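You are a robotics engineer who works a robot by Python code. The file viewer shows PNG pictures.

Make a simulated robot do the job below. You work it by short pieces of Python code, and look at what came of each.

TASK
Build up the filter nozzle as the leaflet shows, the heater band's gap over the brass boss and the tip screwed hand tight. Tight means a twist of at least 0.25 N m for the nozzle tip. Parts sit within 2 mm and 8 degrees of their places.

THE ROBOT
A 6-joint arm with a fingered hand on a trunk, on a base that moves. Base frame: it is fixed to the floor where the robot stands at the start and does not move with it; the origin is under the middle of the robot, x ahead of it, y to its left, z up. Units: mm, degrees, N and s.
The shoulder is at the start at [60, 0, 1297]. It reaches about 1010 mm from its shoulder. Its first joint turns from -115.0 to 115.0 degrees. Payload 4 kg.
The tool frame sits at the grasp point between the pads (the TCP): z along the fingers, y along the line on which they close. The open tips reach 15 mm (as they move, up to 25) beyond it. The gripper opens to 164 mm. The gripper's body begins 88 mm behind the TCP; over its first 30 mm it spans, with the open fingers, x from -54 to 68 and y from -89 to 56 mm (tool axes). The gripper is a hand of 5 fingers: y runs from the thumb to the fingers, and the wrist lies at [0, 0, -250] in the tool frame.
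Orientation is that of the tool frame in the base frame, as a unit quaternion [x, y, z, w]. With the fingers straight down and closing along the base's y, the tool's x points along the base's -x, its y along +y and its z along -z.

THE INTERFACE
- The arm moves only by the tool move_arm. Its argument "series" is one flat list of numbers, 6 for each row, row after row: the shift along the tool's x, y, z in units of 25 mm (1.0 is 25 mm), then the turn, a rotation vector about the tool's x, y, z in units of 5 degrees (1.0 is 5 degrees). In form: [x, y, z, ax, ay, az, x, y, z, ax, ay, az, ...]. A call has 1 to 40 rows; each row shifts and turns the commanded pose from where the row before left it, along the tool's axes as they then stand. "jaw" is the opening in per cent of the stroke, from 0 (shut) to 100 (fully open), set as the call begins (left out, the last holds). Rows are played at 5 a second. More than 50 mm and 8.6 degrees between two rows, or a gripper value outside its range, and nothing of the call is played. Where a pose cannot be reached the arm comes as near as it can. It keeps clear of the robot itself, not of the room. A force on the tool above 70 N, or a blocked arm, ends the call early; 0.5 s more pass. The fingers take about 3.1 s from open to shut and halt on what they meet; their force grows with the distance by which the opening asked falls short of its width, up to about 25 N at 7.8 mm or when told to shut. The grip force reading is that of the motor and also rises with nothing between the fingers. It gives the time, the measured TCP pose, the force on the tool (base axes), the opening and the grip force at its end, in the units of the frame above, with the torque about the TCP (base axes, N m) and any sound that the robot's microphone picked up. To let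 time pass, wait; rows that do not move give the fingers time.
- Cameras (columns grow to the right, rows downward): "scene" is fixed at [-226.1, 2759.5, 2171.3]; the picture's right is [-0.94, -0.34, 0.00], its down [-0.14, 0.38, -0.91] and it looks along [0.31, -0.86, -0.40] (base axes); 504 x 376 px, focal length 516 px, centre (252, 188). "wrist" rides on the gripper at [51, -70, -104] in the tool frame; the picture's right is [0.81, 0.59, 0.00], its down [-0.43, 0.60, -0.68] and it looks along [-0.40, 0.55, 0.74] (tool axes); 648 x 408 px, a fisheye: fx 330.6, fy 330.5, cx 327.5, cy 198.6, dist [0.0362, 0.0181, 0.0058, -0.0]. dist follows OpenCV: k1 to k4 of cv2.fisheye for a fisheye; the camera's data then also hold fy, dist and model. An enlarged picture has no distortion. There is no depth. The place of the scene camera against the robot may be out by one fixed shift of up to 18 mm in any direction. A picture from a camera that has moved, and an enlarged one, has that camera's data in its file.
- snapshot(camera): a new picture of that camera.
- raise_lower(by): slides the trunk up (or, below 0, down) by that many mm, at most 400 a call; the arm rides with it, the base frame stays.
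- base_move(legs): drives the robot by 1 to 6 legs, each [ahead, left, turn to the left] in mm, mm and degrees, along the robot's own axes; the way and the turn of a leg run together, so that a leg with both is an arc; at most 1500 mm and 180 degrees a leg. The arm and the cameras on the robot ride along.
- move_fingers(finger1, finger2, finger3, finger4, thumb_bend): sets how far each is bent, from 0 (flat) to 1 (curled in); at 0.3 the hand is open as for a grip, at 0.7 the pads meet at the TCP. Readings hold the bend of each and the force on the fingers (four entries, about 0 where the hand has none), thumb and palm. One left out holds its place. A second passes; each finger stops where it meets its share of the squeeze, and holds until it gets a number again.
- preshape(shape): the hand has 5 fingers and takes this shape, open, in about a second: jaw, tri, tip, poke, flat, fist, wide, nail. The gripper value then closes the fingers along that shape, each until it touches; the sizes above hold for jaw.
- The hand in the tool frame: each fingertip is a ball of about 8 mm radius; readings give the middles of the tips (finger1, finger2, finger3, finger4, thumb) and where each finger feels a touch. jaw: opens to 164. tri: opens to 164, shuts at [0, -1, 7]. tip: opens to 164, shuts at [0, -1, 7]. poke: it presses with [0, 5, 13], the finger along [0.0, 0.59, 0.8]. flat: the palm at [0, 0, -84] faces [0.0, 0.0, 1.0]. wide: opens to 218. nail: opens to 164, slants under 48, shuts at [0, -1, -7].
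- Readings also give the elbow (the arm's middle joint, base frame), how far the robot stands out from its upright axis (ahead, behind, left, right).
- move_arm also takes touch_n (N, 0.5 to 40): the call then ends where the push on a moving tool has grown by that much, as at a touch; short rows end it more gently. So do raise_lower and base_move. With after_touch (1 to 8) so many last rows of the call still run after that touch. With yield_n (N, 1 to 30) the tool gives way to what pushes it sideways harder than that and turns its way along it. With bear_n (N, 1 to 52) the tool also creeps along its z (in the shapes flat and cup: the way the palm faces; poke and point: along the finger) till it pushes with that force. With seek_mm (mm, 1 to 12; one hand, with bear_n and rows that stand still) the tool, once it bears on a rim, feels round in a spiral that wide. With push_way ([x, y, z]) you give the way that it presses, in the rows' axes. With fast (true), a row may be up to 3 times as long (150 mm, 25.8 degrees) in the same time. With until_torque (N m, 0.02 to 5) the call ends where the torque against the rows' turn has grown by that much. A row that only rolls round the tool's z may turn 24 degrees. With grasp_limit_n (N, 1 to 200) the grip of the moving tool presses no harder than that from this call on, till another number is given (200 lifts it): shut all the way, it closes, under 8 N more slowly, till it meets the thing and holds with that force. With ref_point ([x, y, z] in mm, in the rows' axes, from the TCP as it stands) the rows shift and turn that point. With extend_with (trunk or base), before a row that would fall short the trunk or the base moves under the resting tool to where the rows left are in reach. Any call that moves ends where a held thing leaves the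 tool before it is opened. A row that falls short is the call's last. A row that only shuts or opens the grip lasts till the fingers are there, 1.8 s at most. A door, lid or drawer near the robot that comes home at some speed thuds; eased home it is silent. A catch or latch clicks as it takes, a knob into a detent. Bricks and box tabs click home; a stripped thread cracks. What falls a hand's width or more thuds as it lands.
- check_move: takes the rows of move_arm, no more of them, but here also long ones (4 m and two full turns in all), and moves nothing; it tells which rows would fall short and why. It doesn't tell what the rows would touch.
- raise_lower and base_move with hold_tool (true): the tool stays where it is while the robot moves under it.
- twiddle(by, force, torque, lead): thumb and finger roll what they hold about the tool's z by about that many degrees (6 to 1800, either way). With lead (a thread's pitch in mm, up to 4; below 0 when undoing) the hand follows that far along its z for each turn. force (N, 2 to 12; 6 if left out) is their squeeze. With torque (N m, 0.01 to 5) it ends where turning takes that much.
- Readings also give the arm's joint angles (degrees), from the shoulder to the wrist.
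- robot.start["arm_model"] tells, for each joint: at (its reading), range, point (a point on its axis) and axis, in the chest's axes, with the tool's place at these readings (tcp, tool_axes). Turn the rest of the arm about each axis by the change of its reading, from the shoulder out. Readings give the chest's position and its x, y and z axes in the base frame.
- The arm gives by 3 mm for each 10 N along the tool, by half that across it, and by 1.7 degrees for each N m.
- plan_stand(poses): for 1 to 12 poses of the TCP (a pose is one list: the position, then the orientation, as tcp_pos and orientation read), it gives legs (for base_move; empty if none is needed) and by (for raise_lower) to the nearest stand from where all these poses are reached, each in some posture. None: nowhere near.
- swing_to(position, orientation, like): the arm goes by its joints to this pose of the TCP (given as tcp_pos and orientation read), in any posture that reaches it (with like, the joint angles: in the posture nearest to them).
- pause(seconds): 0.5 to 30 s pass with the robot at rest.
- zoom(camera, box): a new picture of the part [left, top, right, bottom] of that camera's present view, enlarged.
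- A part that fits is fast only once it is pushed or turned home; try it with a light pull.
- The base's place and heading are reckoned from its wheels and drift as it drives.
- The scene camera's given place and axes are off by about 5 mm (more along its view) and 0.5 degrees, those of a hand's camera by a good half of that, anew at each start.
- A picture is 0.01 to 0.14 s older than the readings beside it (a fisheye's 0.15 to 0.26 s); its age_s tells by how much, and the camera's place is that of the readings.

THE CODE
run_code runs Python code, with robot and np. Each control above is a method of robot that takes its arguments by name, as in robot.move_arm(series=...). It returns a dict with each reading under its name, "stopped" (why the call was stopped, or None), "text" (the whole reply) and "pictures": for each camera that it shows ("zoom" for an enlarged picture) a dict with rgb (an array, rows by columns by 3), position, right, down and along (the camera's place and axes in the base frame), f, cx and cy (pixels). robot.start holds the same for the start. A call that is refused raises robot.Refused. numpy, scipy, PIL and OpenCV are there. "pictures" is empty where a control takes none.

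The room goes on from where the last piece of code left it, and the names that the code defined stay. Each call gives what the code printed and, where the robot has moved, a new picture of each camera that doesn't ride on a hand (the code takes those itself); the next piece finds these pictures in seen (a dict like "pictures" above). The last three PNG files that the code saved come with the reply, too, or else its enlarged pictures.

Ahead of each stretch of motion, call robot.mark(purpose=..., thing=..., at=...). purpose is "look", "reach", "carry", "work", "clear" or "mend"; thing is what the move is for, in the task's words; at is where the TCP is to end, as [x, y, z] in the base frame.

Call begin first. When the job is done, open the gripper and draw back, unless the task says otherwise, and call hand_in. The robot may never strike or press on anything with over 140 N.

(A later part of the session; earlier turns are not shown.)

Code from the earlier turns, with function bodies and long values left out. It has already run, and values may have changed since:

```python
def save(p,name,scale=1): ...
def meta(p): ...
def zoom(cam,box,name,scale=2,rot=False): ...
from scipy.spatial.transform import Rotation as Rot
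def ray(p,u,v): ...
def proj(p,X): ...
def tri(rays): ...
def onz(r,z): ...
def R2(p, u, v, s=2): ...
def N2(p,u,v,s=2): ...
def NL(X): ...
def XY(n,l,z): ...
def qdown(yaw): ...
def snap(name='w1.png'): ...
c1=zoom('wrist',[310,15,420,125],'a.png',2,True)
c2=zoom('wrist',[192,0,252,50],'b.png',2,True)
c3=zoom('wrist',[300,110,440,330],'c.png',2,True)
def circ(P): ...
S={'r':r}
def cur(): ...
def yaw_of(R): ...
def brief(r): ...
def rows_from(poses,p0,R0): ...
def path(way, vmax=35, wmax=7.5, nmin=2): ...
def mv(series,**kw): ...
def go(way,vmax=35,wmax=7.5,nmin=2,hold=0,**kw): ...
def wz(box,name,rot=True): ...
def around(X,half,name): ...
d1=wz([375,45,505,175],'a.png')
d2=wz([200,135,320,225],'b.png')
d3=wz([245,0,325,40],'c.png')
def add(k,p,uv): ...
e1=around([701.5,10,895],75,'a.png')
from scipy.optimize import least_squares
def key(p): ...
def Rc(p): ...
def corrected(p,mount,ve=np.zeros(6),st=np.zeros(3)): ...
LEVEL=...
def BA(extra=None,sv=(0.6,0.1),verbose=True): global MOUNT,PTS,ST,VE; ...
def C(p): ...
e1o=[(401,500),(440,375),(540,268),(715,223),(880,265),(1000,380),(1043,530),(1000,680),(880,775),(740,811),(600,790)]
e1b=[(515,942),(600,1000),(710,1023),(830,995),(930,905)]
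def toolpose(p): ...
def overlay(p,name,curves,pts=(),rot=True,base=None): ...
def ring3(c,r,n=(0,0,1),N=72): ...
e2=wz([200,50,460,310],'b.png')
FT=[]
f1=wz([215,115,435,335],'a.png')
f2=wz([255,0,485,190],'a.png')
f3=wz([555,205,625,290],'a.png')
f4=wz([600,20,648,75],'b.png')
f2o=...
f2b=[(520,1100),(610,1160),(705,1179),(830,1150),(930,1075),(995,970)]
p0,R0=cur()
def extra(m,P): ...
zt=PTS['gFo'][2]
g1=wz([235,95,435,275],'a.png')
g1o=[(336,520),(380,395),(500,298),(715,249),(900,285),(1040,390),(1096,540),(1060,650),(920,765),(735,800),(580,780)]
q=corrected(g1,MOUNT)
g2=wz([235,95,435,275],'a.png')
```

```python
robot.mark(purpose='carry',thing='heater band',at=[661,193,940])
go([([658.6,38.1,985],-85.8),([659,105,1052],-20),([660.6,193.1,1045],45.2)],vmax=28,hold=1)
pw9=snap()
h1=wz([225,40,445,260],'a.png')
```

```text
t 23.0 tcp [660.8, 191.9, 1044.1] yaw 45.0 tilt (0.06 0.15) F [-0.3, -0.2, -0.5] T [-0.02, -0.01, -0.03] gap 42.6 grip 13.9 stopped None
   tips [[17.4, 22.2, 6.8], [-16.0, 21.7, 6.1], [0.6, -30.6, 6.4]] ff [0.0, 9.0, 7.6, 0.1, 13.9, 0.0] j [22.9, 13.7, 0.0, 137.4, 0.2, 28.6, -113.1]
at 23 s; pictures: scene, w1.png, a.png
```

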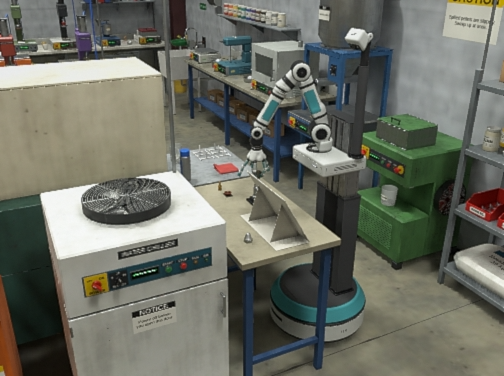

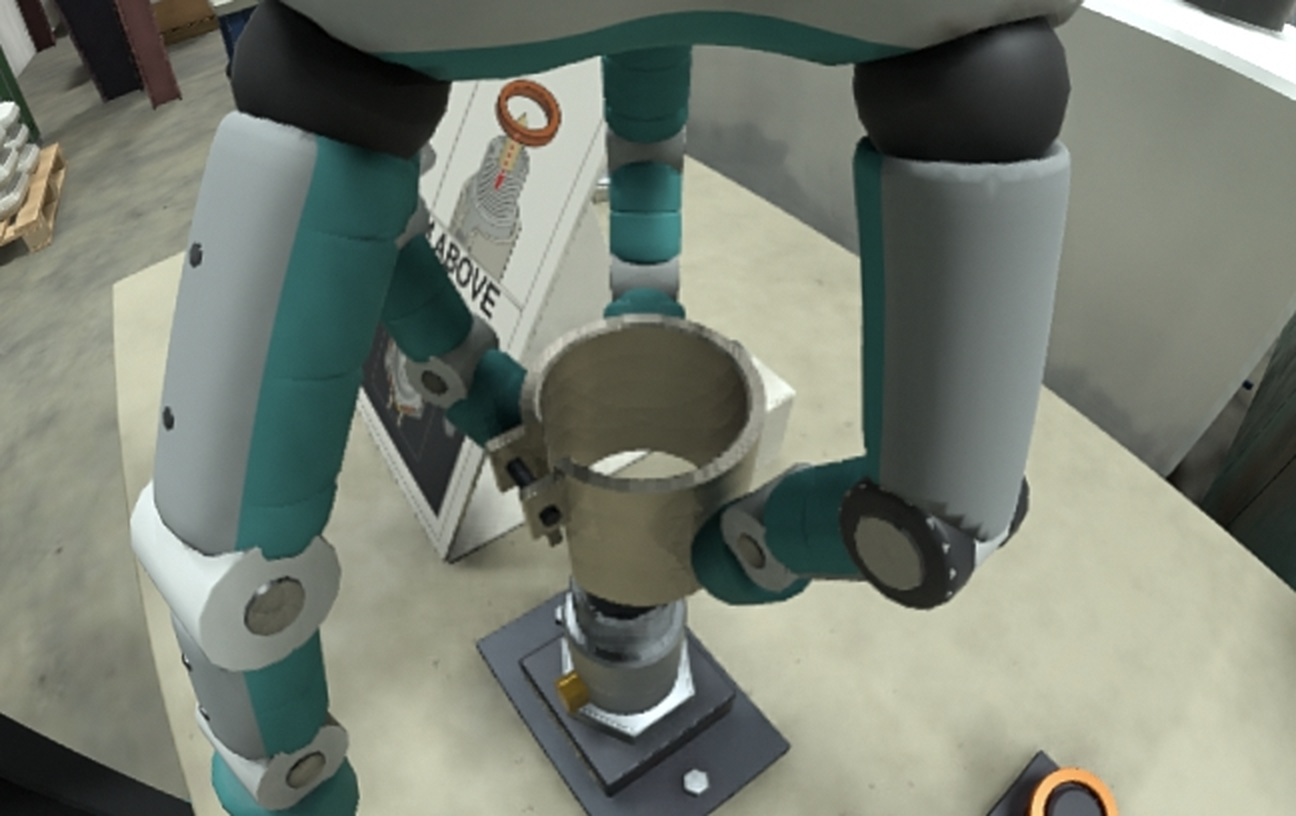

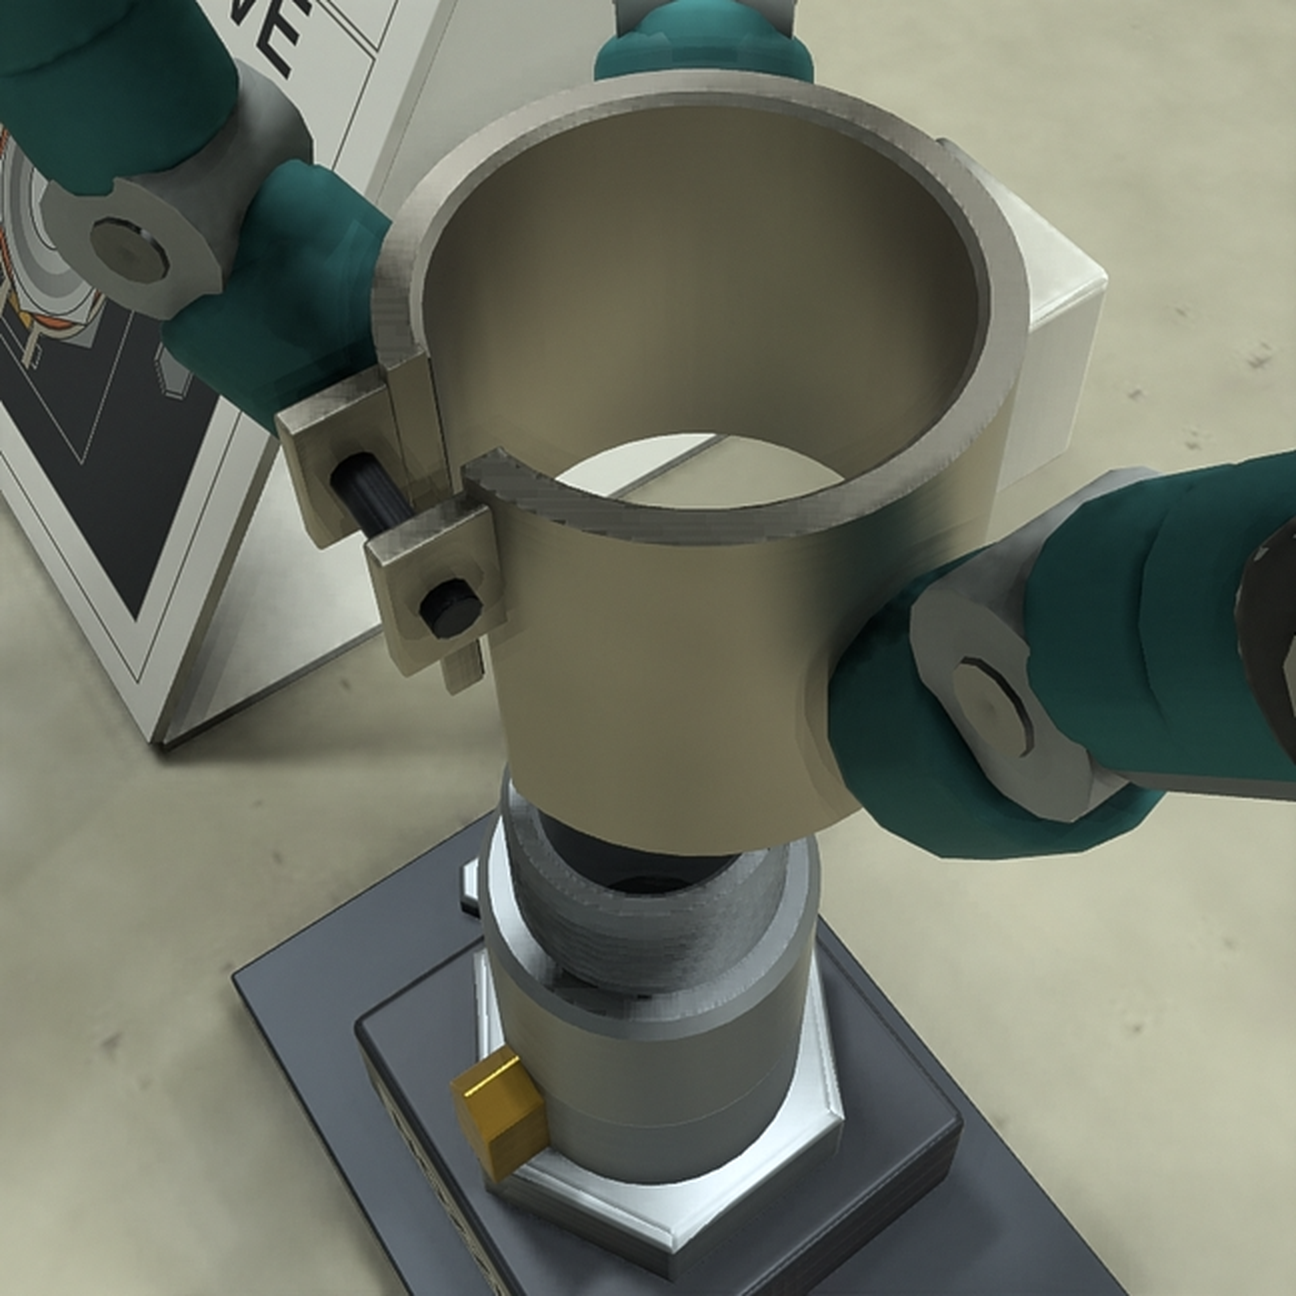

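```python
h2=wz([245,0,415,125],'b.png')
for k,uv in dict(plFL=(233,977),blkFL=(355,1027),blkBR=(961,1121),bossTip=(465,1095),hexFR=(675,1249),hexBR=(843,1118)).items(): add(k,h1,uv)
for k,(a,b) in dict(gFo=((358,602),(386,369)),gFi=((397,573),(422,349)),gNo=((447,715),(462,467)),gNi=((493,691),(498,448))).items(): pass
h1o=[(371,305),(400,205),(510,112),(700,69),(870,105),(985,195),(1030,315),(990,425),(870,512),(700,545),(560,522)]
h1b=[(514,790),(590,835),(690,855),(790,841),(855,812)]
h1bi=[(560,472),(630,442),(705,433),(780,447),(840,478)]
def fitcyl(q,top,bot,R,H,x0):
    def f(x):
        c=x[:3]; n=np.array([x[3],x[4],1.]); n/=np.linalg.norm(n); res=[]
        for pts,cc in ((top,c),(bot,c-H*n)):
            for p in pts:
                o,d=R2(q,*p); X=o+d*((cc-o)@n)/(d@n); res.append(np.linalg.norm(X-cc)-R)
        return res
    s=least_squares(f,np.r_[x0,0,0]); return s.x[:3],np.degrees(s.x[3:]),np.std(s.fun)
g1b=[(498,1078),(580,1134),(705,1158),(840,1135),(950,1062)]
for H in (43,44,45):
    print(H,'table',fitcyl(corrected(g1,MOUNT),g1o,g1b,23.5,H,[660,37,901]),'held',fitcyl(corrected(h1,MOUNT),h1o,h1b,23.5,H,[660,193,1054]))
```

```text
43 table (array([658.28,  38.67, 901.26]), array([0.1 , 0.22]), np.float64(0.14782958644753055)) held (array([ 662.84,  191.72, 1058.08]), array([-0.07, -0.67]), np.float64(0.09877364864437548))
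44 table (array([658.57,  38.46, 900.88]), array([-0.24,  0.43]), np.float64(0.1466404532657593)) held (array([ 662.8 ,  192.09, 1057.69]), array([ 0.04, -1.07]), np.float64(0.11268907113528125))
45 table (array([658.85,  38.26, 900.52]), array([-0.57,  0.63]), np.float64(0.16659560899846493)) held (array([ 662.76,  192.45, 1057.32]), array([ 0.14, -1.47]), np.float64(0.14798527235834139))
at 23 s; pictures: b.png
```

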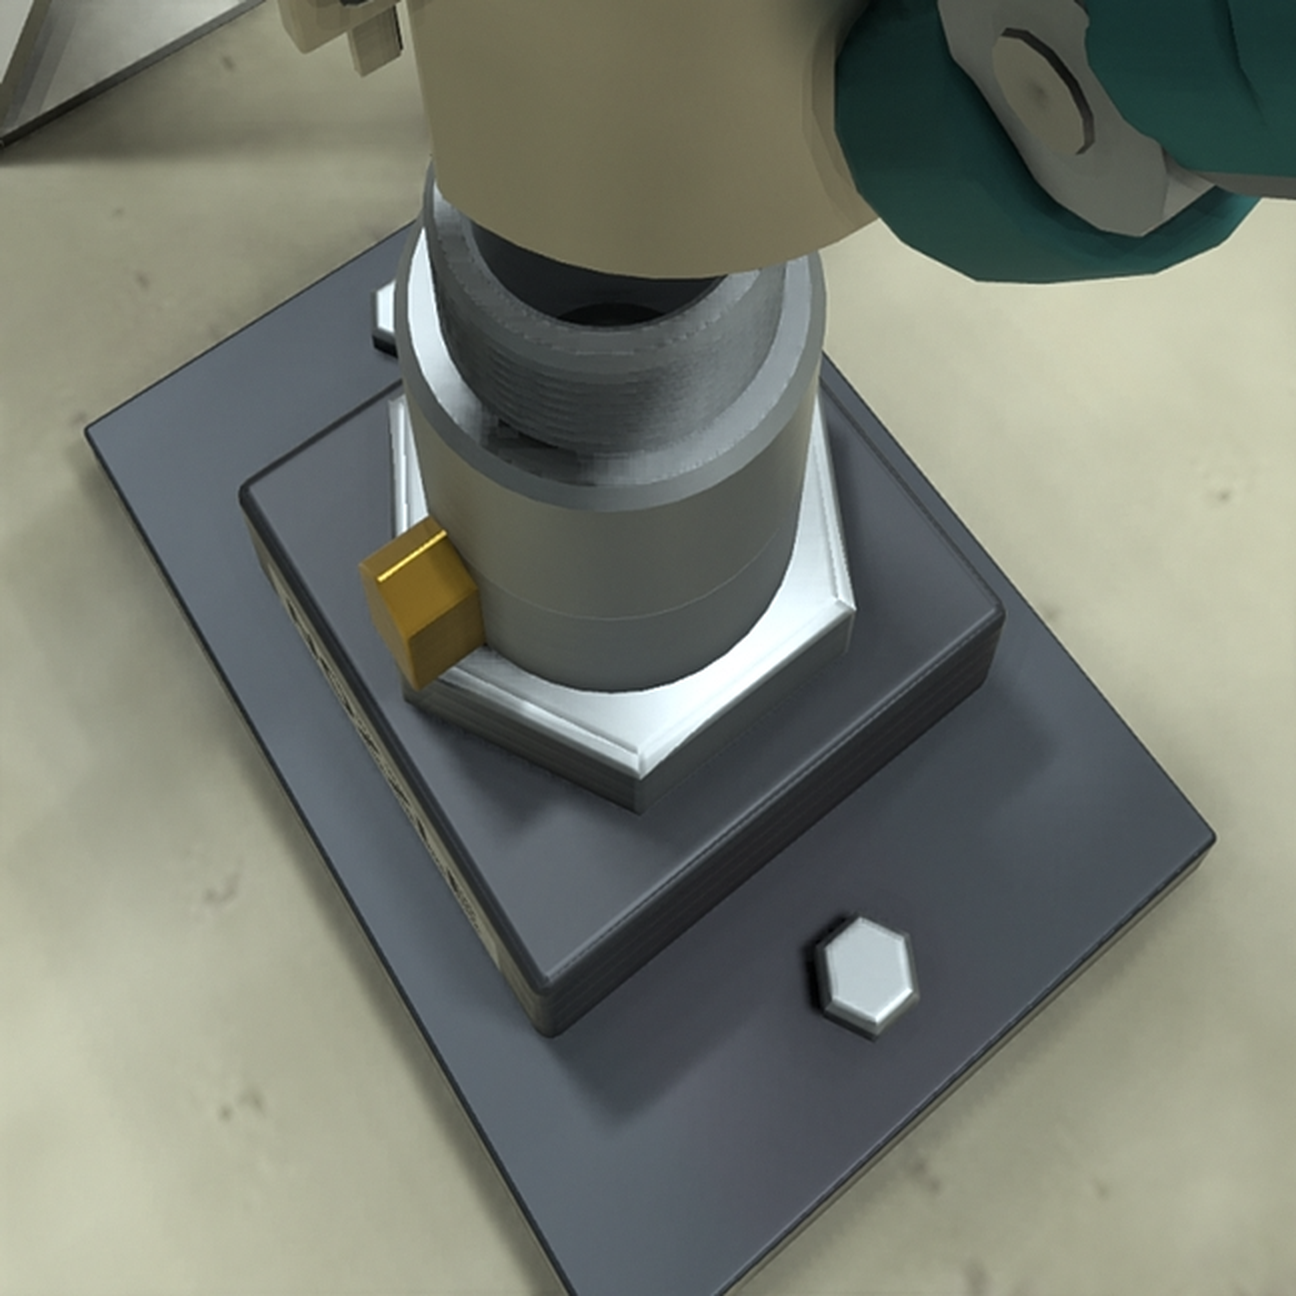

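```python
for nm,p in dict(e1=e1,f2=f2,g1=g1,g2=g2,h1=h1,h2=h2,d1=d1).items():
    r_=p['state']; Rt=Rot.from_quat(r_['orientation']); 
    print(nm,Rt.inv().apply(p['position']-np.array(r_['tcp_pos'])),np.array2string(Rt.inv().apply(p['along']),precision=4),np.array2string(Rt.inv().apply(p['right']),precision=4),p['f'],p['cx'],p['cy'],p['rgb'].shape)
from scipy.ndimage import map_coordinates,gaussian_filter
def edges(p,q,curve,w=4,thr=4):
    # subpixel edge points near the projected 3d curve; returns raw pixel coords
    img=gaussian_filter(p['rgb'].astype(float),(0.7,0.7,0)); uv=proj(q,curve); t=np.gradient(uv,axis=0); t/=np.linalg.norm(t,axis=1)[:,None]; nn=np.c_[-t[:,1],t[:,0]]; out=[]
    s=np.arange(-w,w+.01,0.25)
    for a,n_ in zip(uv,nn):
        P=a+np.outer(s,n_)-0.5
        if P.min()<1 or P.max()>img.shape[0]-2: continue
        v=np.stack([map_coordinates(img[...,c],[P[:,1],P[:,0]],order=1) for c in range(3)],1); g=np.linalg.norm(np.gradient(v,0.25,axis=0),axis=1); g=gaussian_filter(g,1.5); i=np.argmax(g)
        if g[i]>thr and 0<i<len(s)-1: out.append(a+n_*s[i])
    return np.array(out)
def arc(c,r,a0,a1,N=30):
    t=np.radians(np.linspace(a0,a1,N)); return np.array(c)+r*np.c_[np.cos(t),np.sin(t),0*t]
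def torot(uv): return [(2*(648-u),2*(648-v)) for u,v in uv]
overlay(h1,'a.png',[(ring3([662.84,191.72,1058.08],23.5),'red')],base=corrected(h1,MOUNT))
overlay(g1,'b.png',[(ring3([658.28,38.67,901.26],23.5),'red')],base=corrected(g1,MOUNT))
```

```text
e1 [  52.44  -69.67 -103.52] [-0.3974  0.5465  0.7372] [0.8092 0.5875 0.0006] 1270.1 347.9 734.6 (648, 648, 3)
f2 [  50.62  -69.57 -103.68] [-0.3957  0.5501  0.7352] [ 0.8103  0.5859 -0.0023] 786.1 195.8 619.2 (648, 648, 3)
g1 [  50.66  -67.7  -102.27] [-0.3976  0.5464  0.7371] [ 0.8086  0.5884 -0.0001] 1010.7 298.3 369.9 (648, 648, 3)
g2 [  50.65  -67.6  -102.37] [-0.3975  0.5461  0.7374] [0.8086 0.5884 0.    ] 1010.7 298.3 369.9 (648, 648, 3)
h1 [  48.55  -70.29 -105.5 ] [-0.3972  0.5492  0.7353] [0.8109 0.5852 0.001 ] 875.3 300.1 473.0 (648, 648, 3)
h2 [  48.55  -70.29 -105.5 ] [-0.3972  0.5492  0.7353] [0.8109 0.5852 0.001 ] 1102.1 314.0 827.6 (648, 648, 3)
d1 [  50.22  -67.94 -104.32] [-0.3989  0.5444  0.7379] [0.808  0.5892 0.0021] 1335.6 -193.5 735.9 (648, 648, 3)
at 23 s; pictures: a.png, b.png
```

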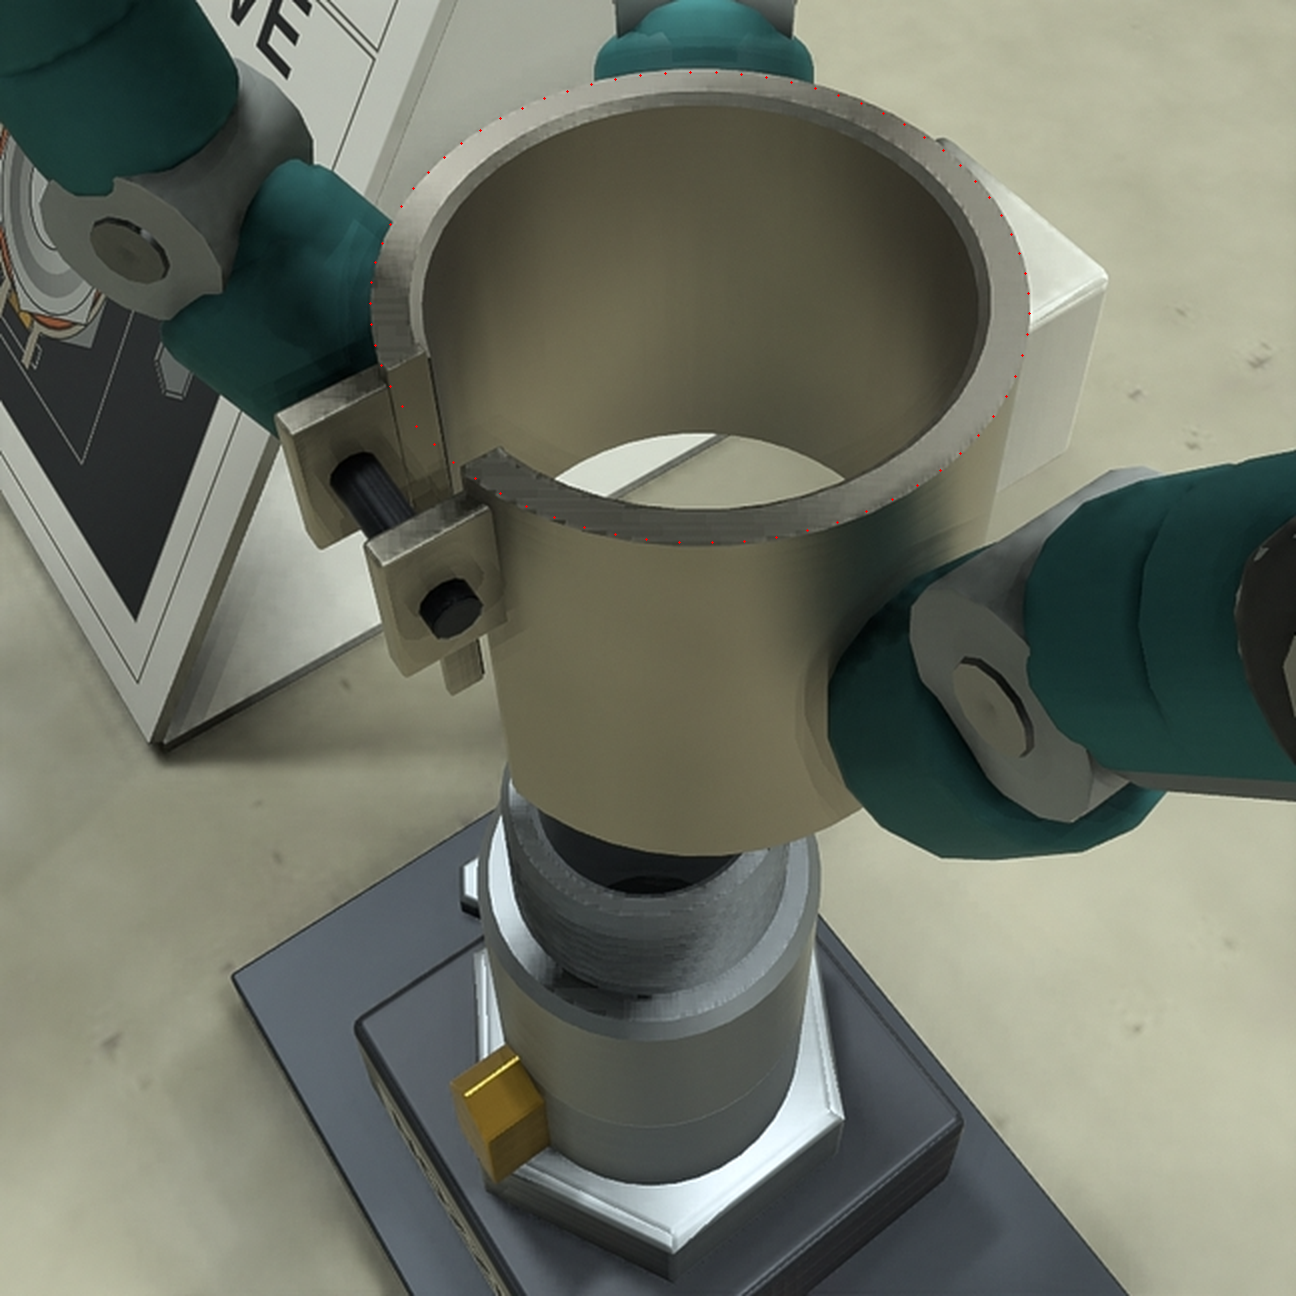

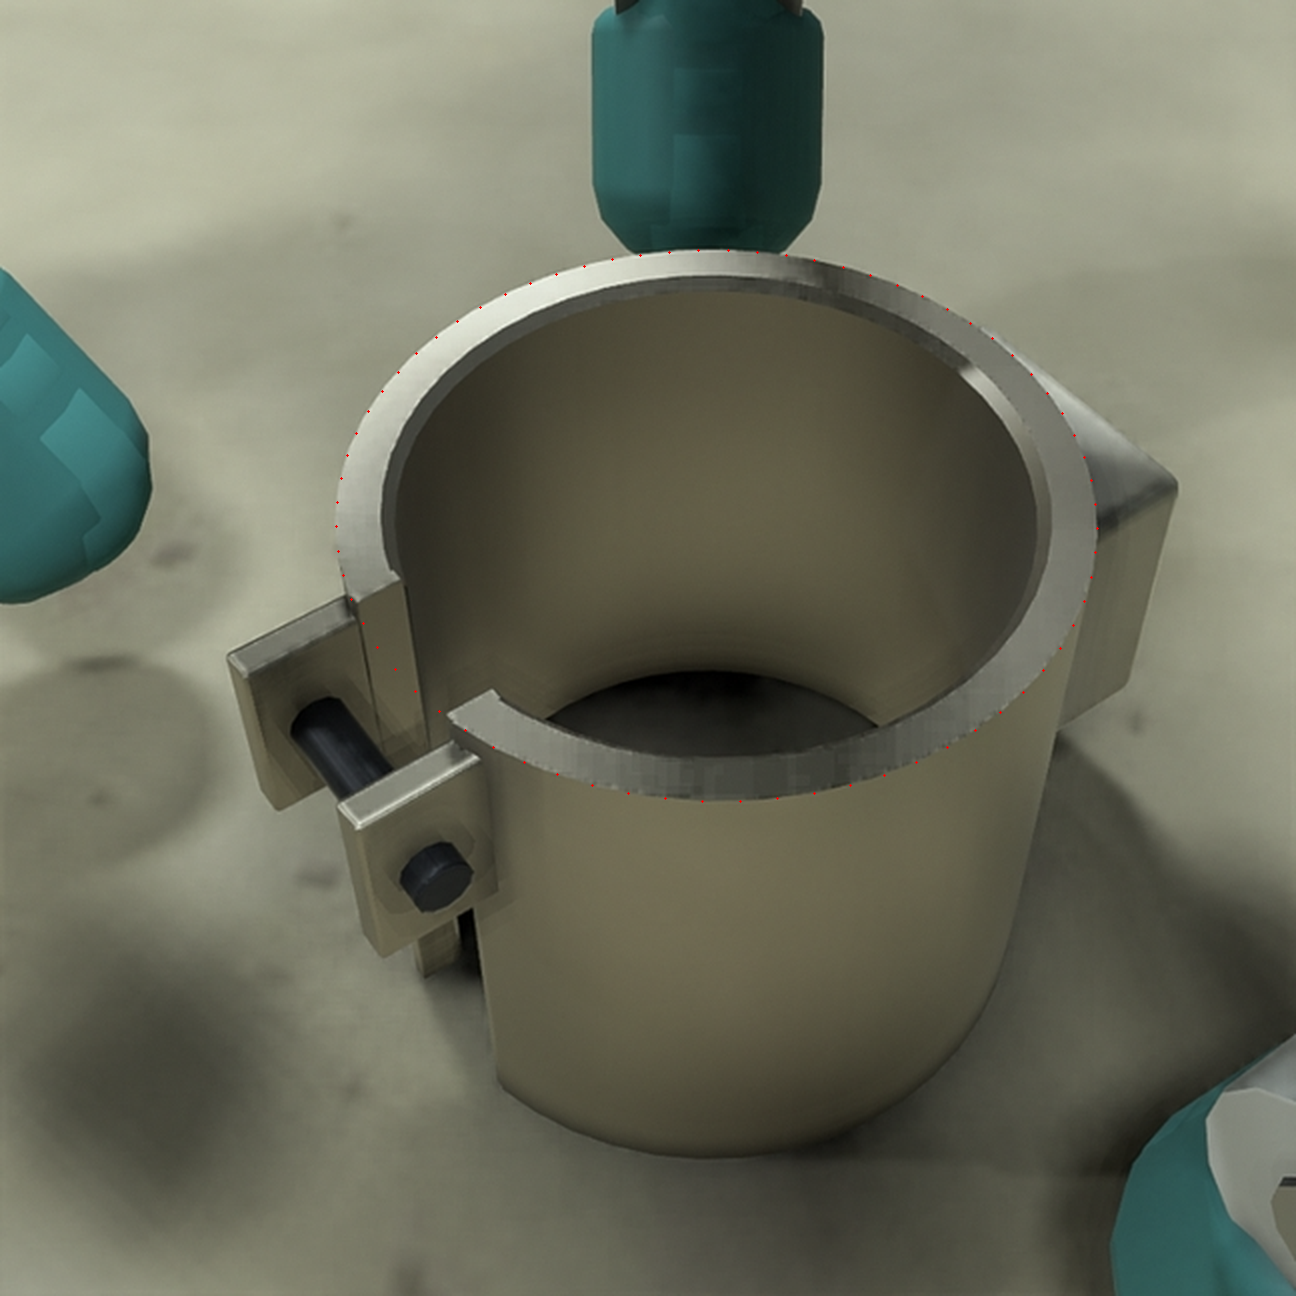

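```python
for k,uv in dict(plFL=(85,431),plBR=(1216,837),blkFL=(239,493),blkFR=(544,992),blkBR=(1003,612),bossTip=(379,580),hexFR=(641,776),hexBR=(855,607),boltR=(867,969)).items(): add(k,h2,uv)
# average each stated camera place with the one that follows from the TCP reading
CAM_T=np.array([50.9,-69.6,-103.9])
def avgpose(p,r_):
    if 'pos0' not in p: p['pos0']=np.array(p['position'],float)
    p['avg']=(np.array(r_['tcp_pos'])+Rot.from_quat(r_['orientation']).apply(CAM_T)-p['pos0'])/2
for p in (d1,d2,d3,e1,f1,f2,f3,f4,g1,g2,h1,h2): avgpose(p,p['state'])
avgpose(e2,e1['state'])
for p in (c1,c2,c3): avgpose(p,dict(tcp_pos=[719.7,136.2,1189.1],orientation=[-0.384,0.923,0,-0.001]))
_corr=corrected
def corrected(p,mount,ve=np.zeros(6),st=np.zeros(3)):
    q=_corr(p,mount,ve,st); q['position']=q['position']+p.get('avg',0); return q
def extra(m,P):
    out=[]
    for p,X,uv in FT:
        r_=p['state']; q=_corr(p,m); q['position']=q['position']+2*p['avg']
        d=proj(q,X)[0]-[648-uv[0]/2,648-uv[1]/2]
        out+=[d[0]/(2 if 600<uv[0]<700 else 6),d[1]/8]
    return np.array(out)
BA(extra,sv=(0.6,0.12))
zt=PTS['gFo'][2]; ztab=PTS['plFRb'][2]
print('R from e1',circ([onz(R2(C(e1),*p),zt) for p in e1o]),circ([onz(R2(C(e1),*p),ztab) for p in e1b]))
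print('R from f2',circ([onz(R2(C(f2),*p),zt) for p in f2o]),circ([onz(R2(C(f2),*p),ztab) for p in f2b]))
print('R from g1',circ([onz(R2(corrected(g1,MOUNT),*p),zt) for p in g1o]),circ([onz(R2(corrected(g1,MOUNT),*p),ztab) for p in g1b]))
for R_ in (23.2,23.5,23.8): print(R_,fitcyl(C(h1),h1o,h1b,R_,43*R_/23.5,[660,193,1054]))
```

```text
cost 53.16630415283399 316 mount [ 0.83 -5.38 -2.37  0.19 -0.3  -0.14] sd [0.52 0.85 1.   0.11 0.16 0.16] stands [[-4.68 -4.72  0.03]
 [ 1.44 -0.91  0.12]]
[ 337.1 -286.  1292.5] [-0.03 -0.03 -0.01 -0.01 -0.12  0.01]
[ 582.    -6.7 1294.1] [ 0.01 -0.01 -0.37 -0.09  0.07  0.01]
[620.8  38.9 997.4] [-0.49  0.39 -0.05 -0.06  0.03  0.06]
[ 621.6   49.  1077.7] [ 0.55  0.05 -0.28  0.03 -0.03  0.  ]
[ 650.7   10.5 1195.2] [-0.24  0.31  0.56  0.08  0.06 -0.05]
[ 676.1  107.6 1149.4] [ 1.03 -0.41 -0.16 -0.03 -0.14 -0.03]
[ 735.9   51.5 1293.3] [-0.66 -0.31  0.34 -0.02  0.07  0.08]
plFL [586.39 205.04 868.21] [0.76 0.86 1.7 ]
plFR [671.63 121.13 868.2 ] [0.58 0.6  1.69]
plBR [729.93 180.41 868.22] [0.74 0.77 1.69]
plBL [644.82 264.36 868.2 ] [0.9  1.03 1.7 ]
plFRb [671.37 120.88 857.92] [0.58 0.62 1.78]
boltR [691.6  159.62 873.36] [0.62 0.65 1.59]
blkFL [614.19 191.9  892.62] [0.69 0.78 1.64]
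blkFR [658.71 148.46 892.6 ] [0.58 0.63 1.64]
bossTip [638.73 172.74 928.99] [0.6  0.69 1.6 ]
hexFR [665.51 166.17 905.98] [0.6  0.67 1.62]
top [658.22 192.74 974.17] [0.63 0.73 1.46]
blkBR [701.96 192.74 892.6 ] [0.69 0.77 1.64]
hexBR [684.92 185.71 905.97] [0.65 0.73 1.62]
rFL [821.1  154.82 862.19] [0.9  0.79 1.63]
rBL [851.64 185.79 862.14] [1.01 0.94 1.64]
rBR [891.02 146.95 862.17] [1.11 0.97 1.64]
rFR [860.76 116.41 862.14] [0.99 0.84 1.64]
rC [856.21 150.94 878.51] [0.97 0.86 1.59]
lugFo [699.31  36.26 899.25] [0.59 0.43 1.77]
lugFi [697.33  35.9  899.27] [0.59 0.43 1.77]
lugNi [686.2   33.53 899.28] [0.57 0.43 1.77]
lugNo [684.23  33.06 899.28] [0.56 0.44 1.77]
gFo [698.54  28.26 901.48] [0.6  0.44 1.73]
gFi [699.14  25.26 901.51] [0.6  0.44 1.73]
gNo [688.07  26.07 901.51] [0.57 0.44 1.74]
gNi [688.71  23.15 901.51] [0.58 0.44 1.74]
boltL [624.52 225.9  873.36] [0.77 0.85 1.6 ]
ftip [930.79  99.14 920.91] [2.01 1.17 2.18]
s1 [845.93 -93.05 857.91] [2.17 1.36 1.79]
s2 [828.84 -98.85 857.91] [2.05 1.39 1.79]
s3 [ 774.8  -123.97  857.91] [1.71 1.57 1.79]
s4 [712.97  61.97 857.91] [0.88 0.49 1.79]
R from e1 (array([697.95,   4.38]), np.float64(24.039324950956146), np.float64(0.17171591717233733)) (array([697.13,   4.5 ]), np.float64(23.347762837593095), np.float64(0.006115282639375826))
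R from f2 (array([658.15,  38.66]), np.float64(23.87619008087362), np.float64(0.14438427364460069)) (array([657.93,  38.59]), np.float64(23.559352108184488), np.float64(0.00997978098549426))
R from g1 (array([656.68,  39.14]), np.float64(23.73748984185415), np.float64(0.14676470774451605)) (array([656.24,  39.06]), np.float64(23.371254973558095), np.float64(0.09915969490816431))
23.2 (array([ 663.45,  187.91, 1058.44]), array([-0.14, -0.7 ]), np.float64(0.09751372993171838))
23.5 (array([ 663.29,  189.03, 1057.3 ]), array([-0.14, -0.7 ]), np.float64(0.09877468333055742))
23.8 (array([ 663.13,  190.16, 1056.16]), array([-0.14, -0.7 ]), np.float64(0.10003563673311999))
at 23 s; pictures: none, as the robot has not moved
```

```python
AX=(PTS['top'][:2]+(PTS['boltL']+PTS['boltR'])[:2]/2)/2
def fitlevel(views,z0,r0):
    def f(x): return [np.linalg.norm(onz(R2(C(p),*uv),x[0])[:2]-AX)-x[1] for p,pts in views for uv in pts]
    s=least_squares(f,[z0,r0]); return s.x,np.std(s.fun)
print('shoulder lower edge',fitlevel([(h2,[(395,300),(420,410),(500,485),(610,510),(740,470),(815,375),(826,300)]),(d1,[(400,543),(530,525),(650,440),(692,320)]),(c1,[(399,300),(450,405),(565,446),(690,400),(765,250)])],955,20))
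print('shoulder top edge',fitlevel([(h2,[(410,300),(500,462),(610,485),(740,445),(808,300)]),(d1,[(400,524),(530,500),(672,320)]),(c1,[(450,385),(565,424),(748,250)])],955,20))
print('barrel foot',fitlevel([(h2,[(490,647),(550,682),(615,692),(710,664),(780,595)]),(d1,[(620,747),(720,700),(790,620),(804,560)]),(c1,[(500,574),(610,613),(720,570),(788,460)])],906,20))
print('thread top outer',fitlevel([(d1,[(256,330),(370,408),(520,360),(604,225),(470,128)]),(c1,[(413,205),(717,175),(580,54),(555,330)])],973,16))
print('bore',fitlevel([(d1,[(296,295),(380,371),(558,225),(465,160)]),(c1,[(450,200),(680,175),(575,84),(555,296)])],973,12))
q=C(h1); c=np.array([663.1,190.3])
for a,b,z in (((295,437),(363,544),1053.8),((275,417),(383,566),1053.8),((386,369),(462,467),1056)):
    A,B=onz(R2(q,*a),z),onz(R2(q,*b),z); m=(A+B)[:2]/2-c; d=(B-A)[:2]; print(np.degrees(np.arctan2(m[1],m[0])),np.degrees(np.arctan2(d[1],d[0]))-90,np.linalg.norm(d))
print('boss width',np.linalg.norm(onz(R2(C(d1),515,823),906.5)-onz(R2(C(d1),598,822),906.5)))
```

```text
shoulder lower edge (array([955.04,  19.95]), np.float64(0.15023240568012755))
shoulder top edge (array([956.42,  18.37]), np.float64(0.26199090844710116))
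barrel foot (array([907.57,  20.15]), np.float64(0.23173610870462324))
thread top outer (array([973.77,  15.91]), np.float64(0.26429933562773983))
bore (array([973.97,  12.03]), np.float64(0.11547352855563013))
-135.07107318765514 -138.05487588909557 10.70916891797661
-135.18851363207824 -135.25760893036477 15.402954677259656
-135.3159174662776 -135.94416504488322 10.54616074921417
boss width 8.94835341756755
at 23 s; pictures: none, as the robot has not moved
```

```python
p0,R0=cur()
R1=Rot.from_euler('z',0.7,degrees=True)*Rot.from_euler('x',-0.3,degrees=True)*R0
go([(p0+[-5.0,2.3,-20],R1),(p0+[-5.0,2.3,-50],R1)],vmax=9,hold=1)
i1=wz([225,40,445,260],'a.png')
```

```text
t 25.0 tcp [657.1, 195.4, 993.5] yaw 45.6 tilt (0.06 0.15) F [-0.7, 0.3, -1.2] T [0.0, 0.03, -0.02] gap 42.6 grip 14.1 stopped None
   tips [[17.4, 22.2, 6.8], [-16.0, 21.7, 6.1], [0.6, -30.6, 6.4]] ff [0.0, 9.2, 7.6, 0.0, 13.8, 0.1] j [22.1, 22.2, 0.0, 137.2, 0.2, 20.6, -112.8]
at 25 s; pictures: scene, a.png
```

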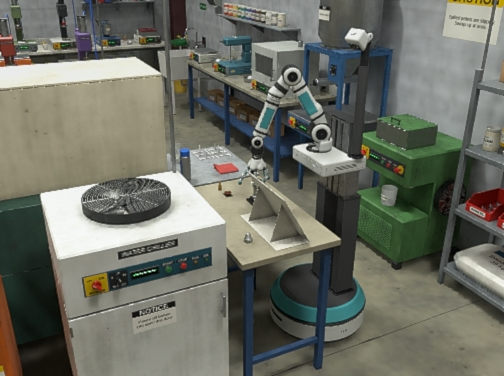

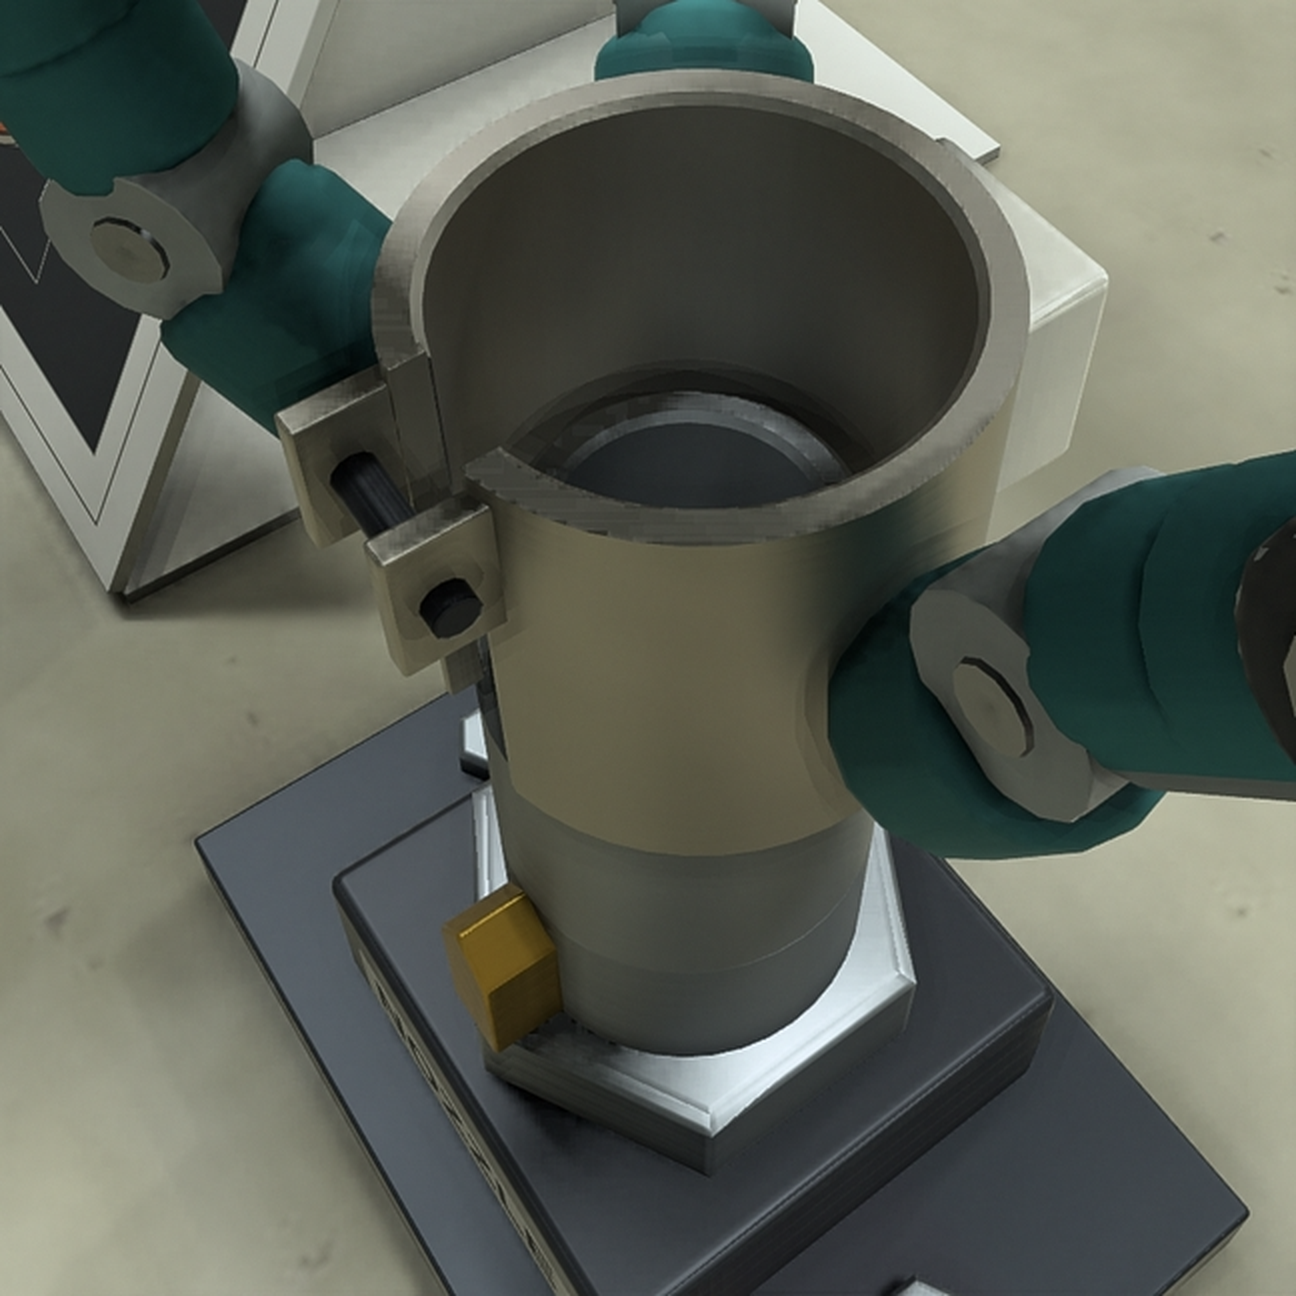

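```python
def pnp(p,ob,sang=0.25):
    # camera pose against the adjusted landmarks; returns a corrected camera
    q0=corrected(p,MOUNT)
    def mk(x):
        q=dict(q0); R=Rot.from_rotvec(np.radians(x[3:])).as_matrix()@Rc(q0); q.update(position=q0['position']+x[:3],right=R[:,0],down=R[:,1],along=R[:,2]); return q
    def f(x):
        q=mk(x); return np.r_[np.concatenate([(proj(q,PTS[k])[0]-[648-u/2,648-v/2])/0.8 for k,(u,v) in ob.items()]),x[:3]/2,x[3:]/sang]
    s=least_squares(f,np.zeros(6),loss='soft_l1'); print('pnp',s.x,'rms',np.std(s.fun)); return mk(s.x)
ob=dict(plFL=(195,841),plBR=(1249,1213),blkFL=(332,882),blkBR=(1054,995),bossTip=(461,936),hexFR=(711,1130),hexBR=(914,983))
q=pnp(i1,ob)
for R_ in (23.6,23.85): 
    c,t,_=fitcyl(q,h1o,h1b,R_,43*R_/23.5,[660,193,1004]); print(R_,c,t,'bottom off',c[:2]-43*np.radians(t)-AX)
```

```text
pnp [-0.43 -0.34  1.07  0.01 -0.1  -0.02] rms 0.5469300071130155
23.6 [ 658.95  191.47 1006.06] [-0.  -0.6] bottom off [ 0.81 -0.83]
23.85 [ 658.8   192.4  1005.11] [-0.  -0.6] bottom off [0.66 0.1 ]
at 25 s; pictures: none, as the robot has not moved
```

```python
def down(dist,step,dxy=(0,0),first=2,hold=0,**kw):
    p0,R0=cur(); n=int(np.ceil(abs(dist)/step))
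    poses=[(p0+np.array([dxy[0]*min(1,(i+1)/first),dxy[1]*min(1,(i+1)/first),-dist*(i+1)/n]),R0) for i in range(n)]
    return mv(rows_from(poses,p0,R0)+[0.]*6*hold,**kw)
robot.mark(purpose='carry',thing='heater band',at=[657,195,940])
r=down(58,3.5,(-0.7,0.3),first=1,touch_n=6); print(r['text'][-400:])
i2=wz([225,40,445,260],'a.png')
```

```text
t 29.2 tcp [655.7, 193.8, 940.0] yaw 45.6 tilt (0.21 0.09) F [-0.1, -0.2, 1.3] T [-0.01, -0.02, 0.02] gap 42.9 grip 14.1 stopped stopped in row 17: the force on the tool changed by as much as was asked; the commanded pose now lies on the row's line, as far along as the tool got
   tips [[17.2, 22.8, 5.6], [-16.0, 21.7, 6.1], [0.6, -30.6, 6.4]] ff [0.0, 9.8, 7.4, 0.0, 14.4, 0.1] j [22.1, 31.8, 0.0, 135.4, 0.1, 12.6, -112.8]
 travel left (down, up): [-825.0, 165.0]
robot x, y, heading: [294.1, 13.8, 45.1]
stands out: [486.0, 327.0, 308.0, 316.0]
chest position: [294.3, 15.1, 1297.4]
chest axes: [[0.7045, 0.7097, -0.001], [-0.7097, 0.7045, -0.0003], [0.0005, 0.0009, 1.0]]
stopped in row 17: the force on the tool changed by as much as was asked; the commanded pose now lies on the row's line, as far along as the tool got
at 29 s; pictures: scene, a.png
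```

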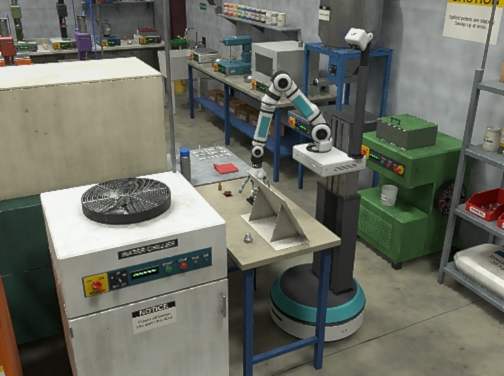

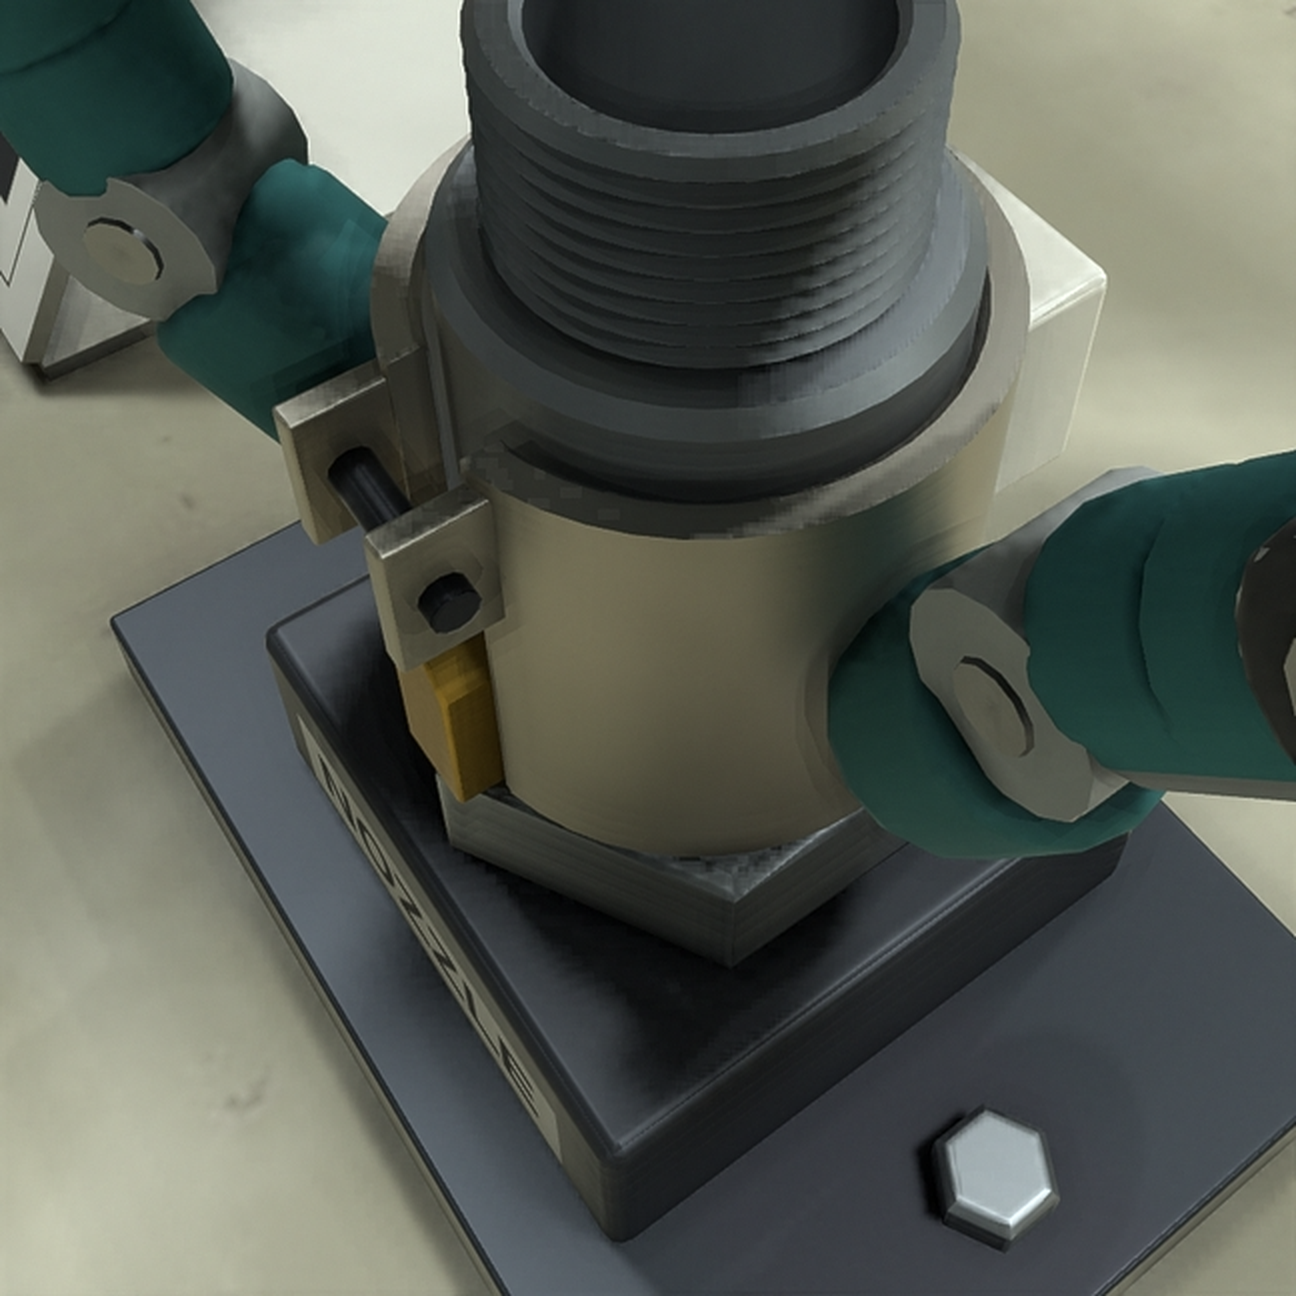

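```python
ob=dict(plFL=(111,621),blkFL=(266,636),blkFR=(619,1156),hexFR=(735,898),boltR=(993,1166))
q=pnp(i2,ob)
def lev(q,pts,z0=950,r0=20,ax=None):
    ax=AX if ax is None else ax
    s=least_squares(lambda x:[np.linalg.norm(onz(R2(q,*uv),x[0])[:2]-ax)-x[1] for uv in pts],[z0,r0]); return s.x,np.std(s.fun)
print('band top',lev(q,[(372,300),(400,200),(1028,300),(990,420),(870,506),(700,539),(560,517)]))
print('band bottom',lev(q,[(507,787),(590,833),(690,855),(790,841),(855,812)],907))
print('shoulder',lev(q,[(428,230),(470,345),(580,422),(705,443),(860,410),(965,310),(987,230)]))
# filter
views=[(C(d2),dict(top=[(986,520),(1015,470),(1182,540),(1150,580),(1085,593),(1020,570)],bot=[(930,675),(965,735),(1035,757),(1095,742)],stem=[(1037,512),(1060,542),(1100,552),(1135,538)])),]
ax=PTS['ftip'][:2]; q=C(d2)
print('bottom circle',circ([onz(R2(q,*p),ztab+0.5) for p in views[0][1]['bot']]))
for k in ('top','stem'): print(k,lev(q,views[0][1][k],890,10,ax))
for uv in ((1087,368),(1191,392)):
    o,d=R2(q,*uv); t=((ax-o[:2])@d[:2])/(d[:2]@d[:2]); X=o+d*t; print('cone base',X,np.linalg.norm(X[:2]-ax))
```

```text
pnp [-0.54 -1.25  1.38 -0.09 -0.23 -0.18] rms 0.781634947186694
band top (array([951.57,  24.26]), np.float64(0.4478578376303763))
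band bottom (array([908.52,  24.88]), np.float64(0.11175900364474467))
shoulder (array([955.99,  19.92]), np.float64(0.2910120489249897))
bottom circle (array([929.89,  98.58]), np.float64(11.314920411372793), np.float64(0.17209707053998502))
top (array([888.58,  11.13]), np.float64(0.41954573567634823))
stem (array([890.64,   6.09]), np.float64(0.13387531972286215))
cone base [928.9  104.59 913.12] 5.767924666402166
cone base [932.45  93.67 914.83] 5.723915003487432
at 29 s; pictures: none, as the robot has not moved
```

```python
robot.mark(purpose='clear',thing='heater band',at=[656,194,1010])
mv([0.]*6,jaw=42)
p0,R0=cur()
go([(p0+[0,0,66],R0)],vmax=25)
j1=wz([225,0,445,220],'b.png')
robot.mark(purpose='reach',thing='filter insert',at=[930,99,917])
go([([800,150,1010],45.2),([929.5,99.5,975],45.2)],jaw=30,hold=1)
pw10=snap()
j2=around([930,99,890],70,'a.png')
```

```text
t 30.9 tcp [655.6, 193.8, 939.7] yaw 45.6 tilt (0.06 0.15) F [-0.2, -0.3, 0.6] T [-0.02, -0.01, 0.02] gap 67.9 grip 0.1 stopped None
   tips [[25.2, 34.5, 7.1], [-25.3, 34.5, 6.7], [-0.1, -42.7, 7.4]] ff [0.1, 0.0, 0.1, 0.1, 0.0, 0.0] j [22.1, 31.8, 0.0, 135.4, 0.2, 12.6, -112.9]
t 32.4 tcp [656.4, 192.7, 1005.5] yaw 45.6 tilt (0.06 0.15) F [0.7, 0.0, 1.0] T [0.03, -0.03, 0.01] gap 67.9 grip 0.1 stopped None
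   tips [[25.2, 34.5, 7.1], [-25.3, 34.5, 6.7], [-0.1, -42.7, 7.4]] ff [0.0, 0.0, 0.0, 0.0, 0.0, 0.1] j [22.2, 19.8, 0.0, 137.9, 0.1, 22.2, -112.8]
t 35.8 tcp [929.2, 103.5, 980.1] yaw 45.3 tilt (0.19 -0.17) F [0.3, 0.2, 1.2] T [0.03, 0.0, -0.01] gap 49.9 grip 0.0 stopped None
   tips [[18.7, 26.1, 7.2], [-18.8, 27.6, 7.2], [-0.2, -32.8, 6.3]] ff [0.0, 0.0, 0.0, 0.0, 0.0, 0.1] j [40.5, 48.3, 0.0, 89.1, -0.2, 42.3, -130.5]
at 36 s; pictures: scene, b.png, w1.png, a.png
```

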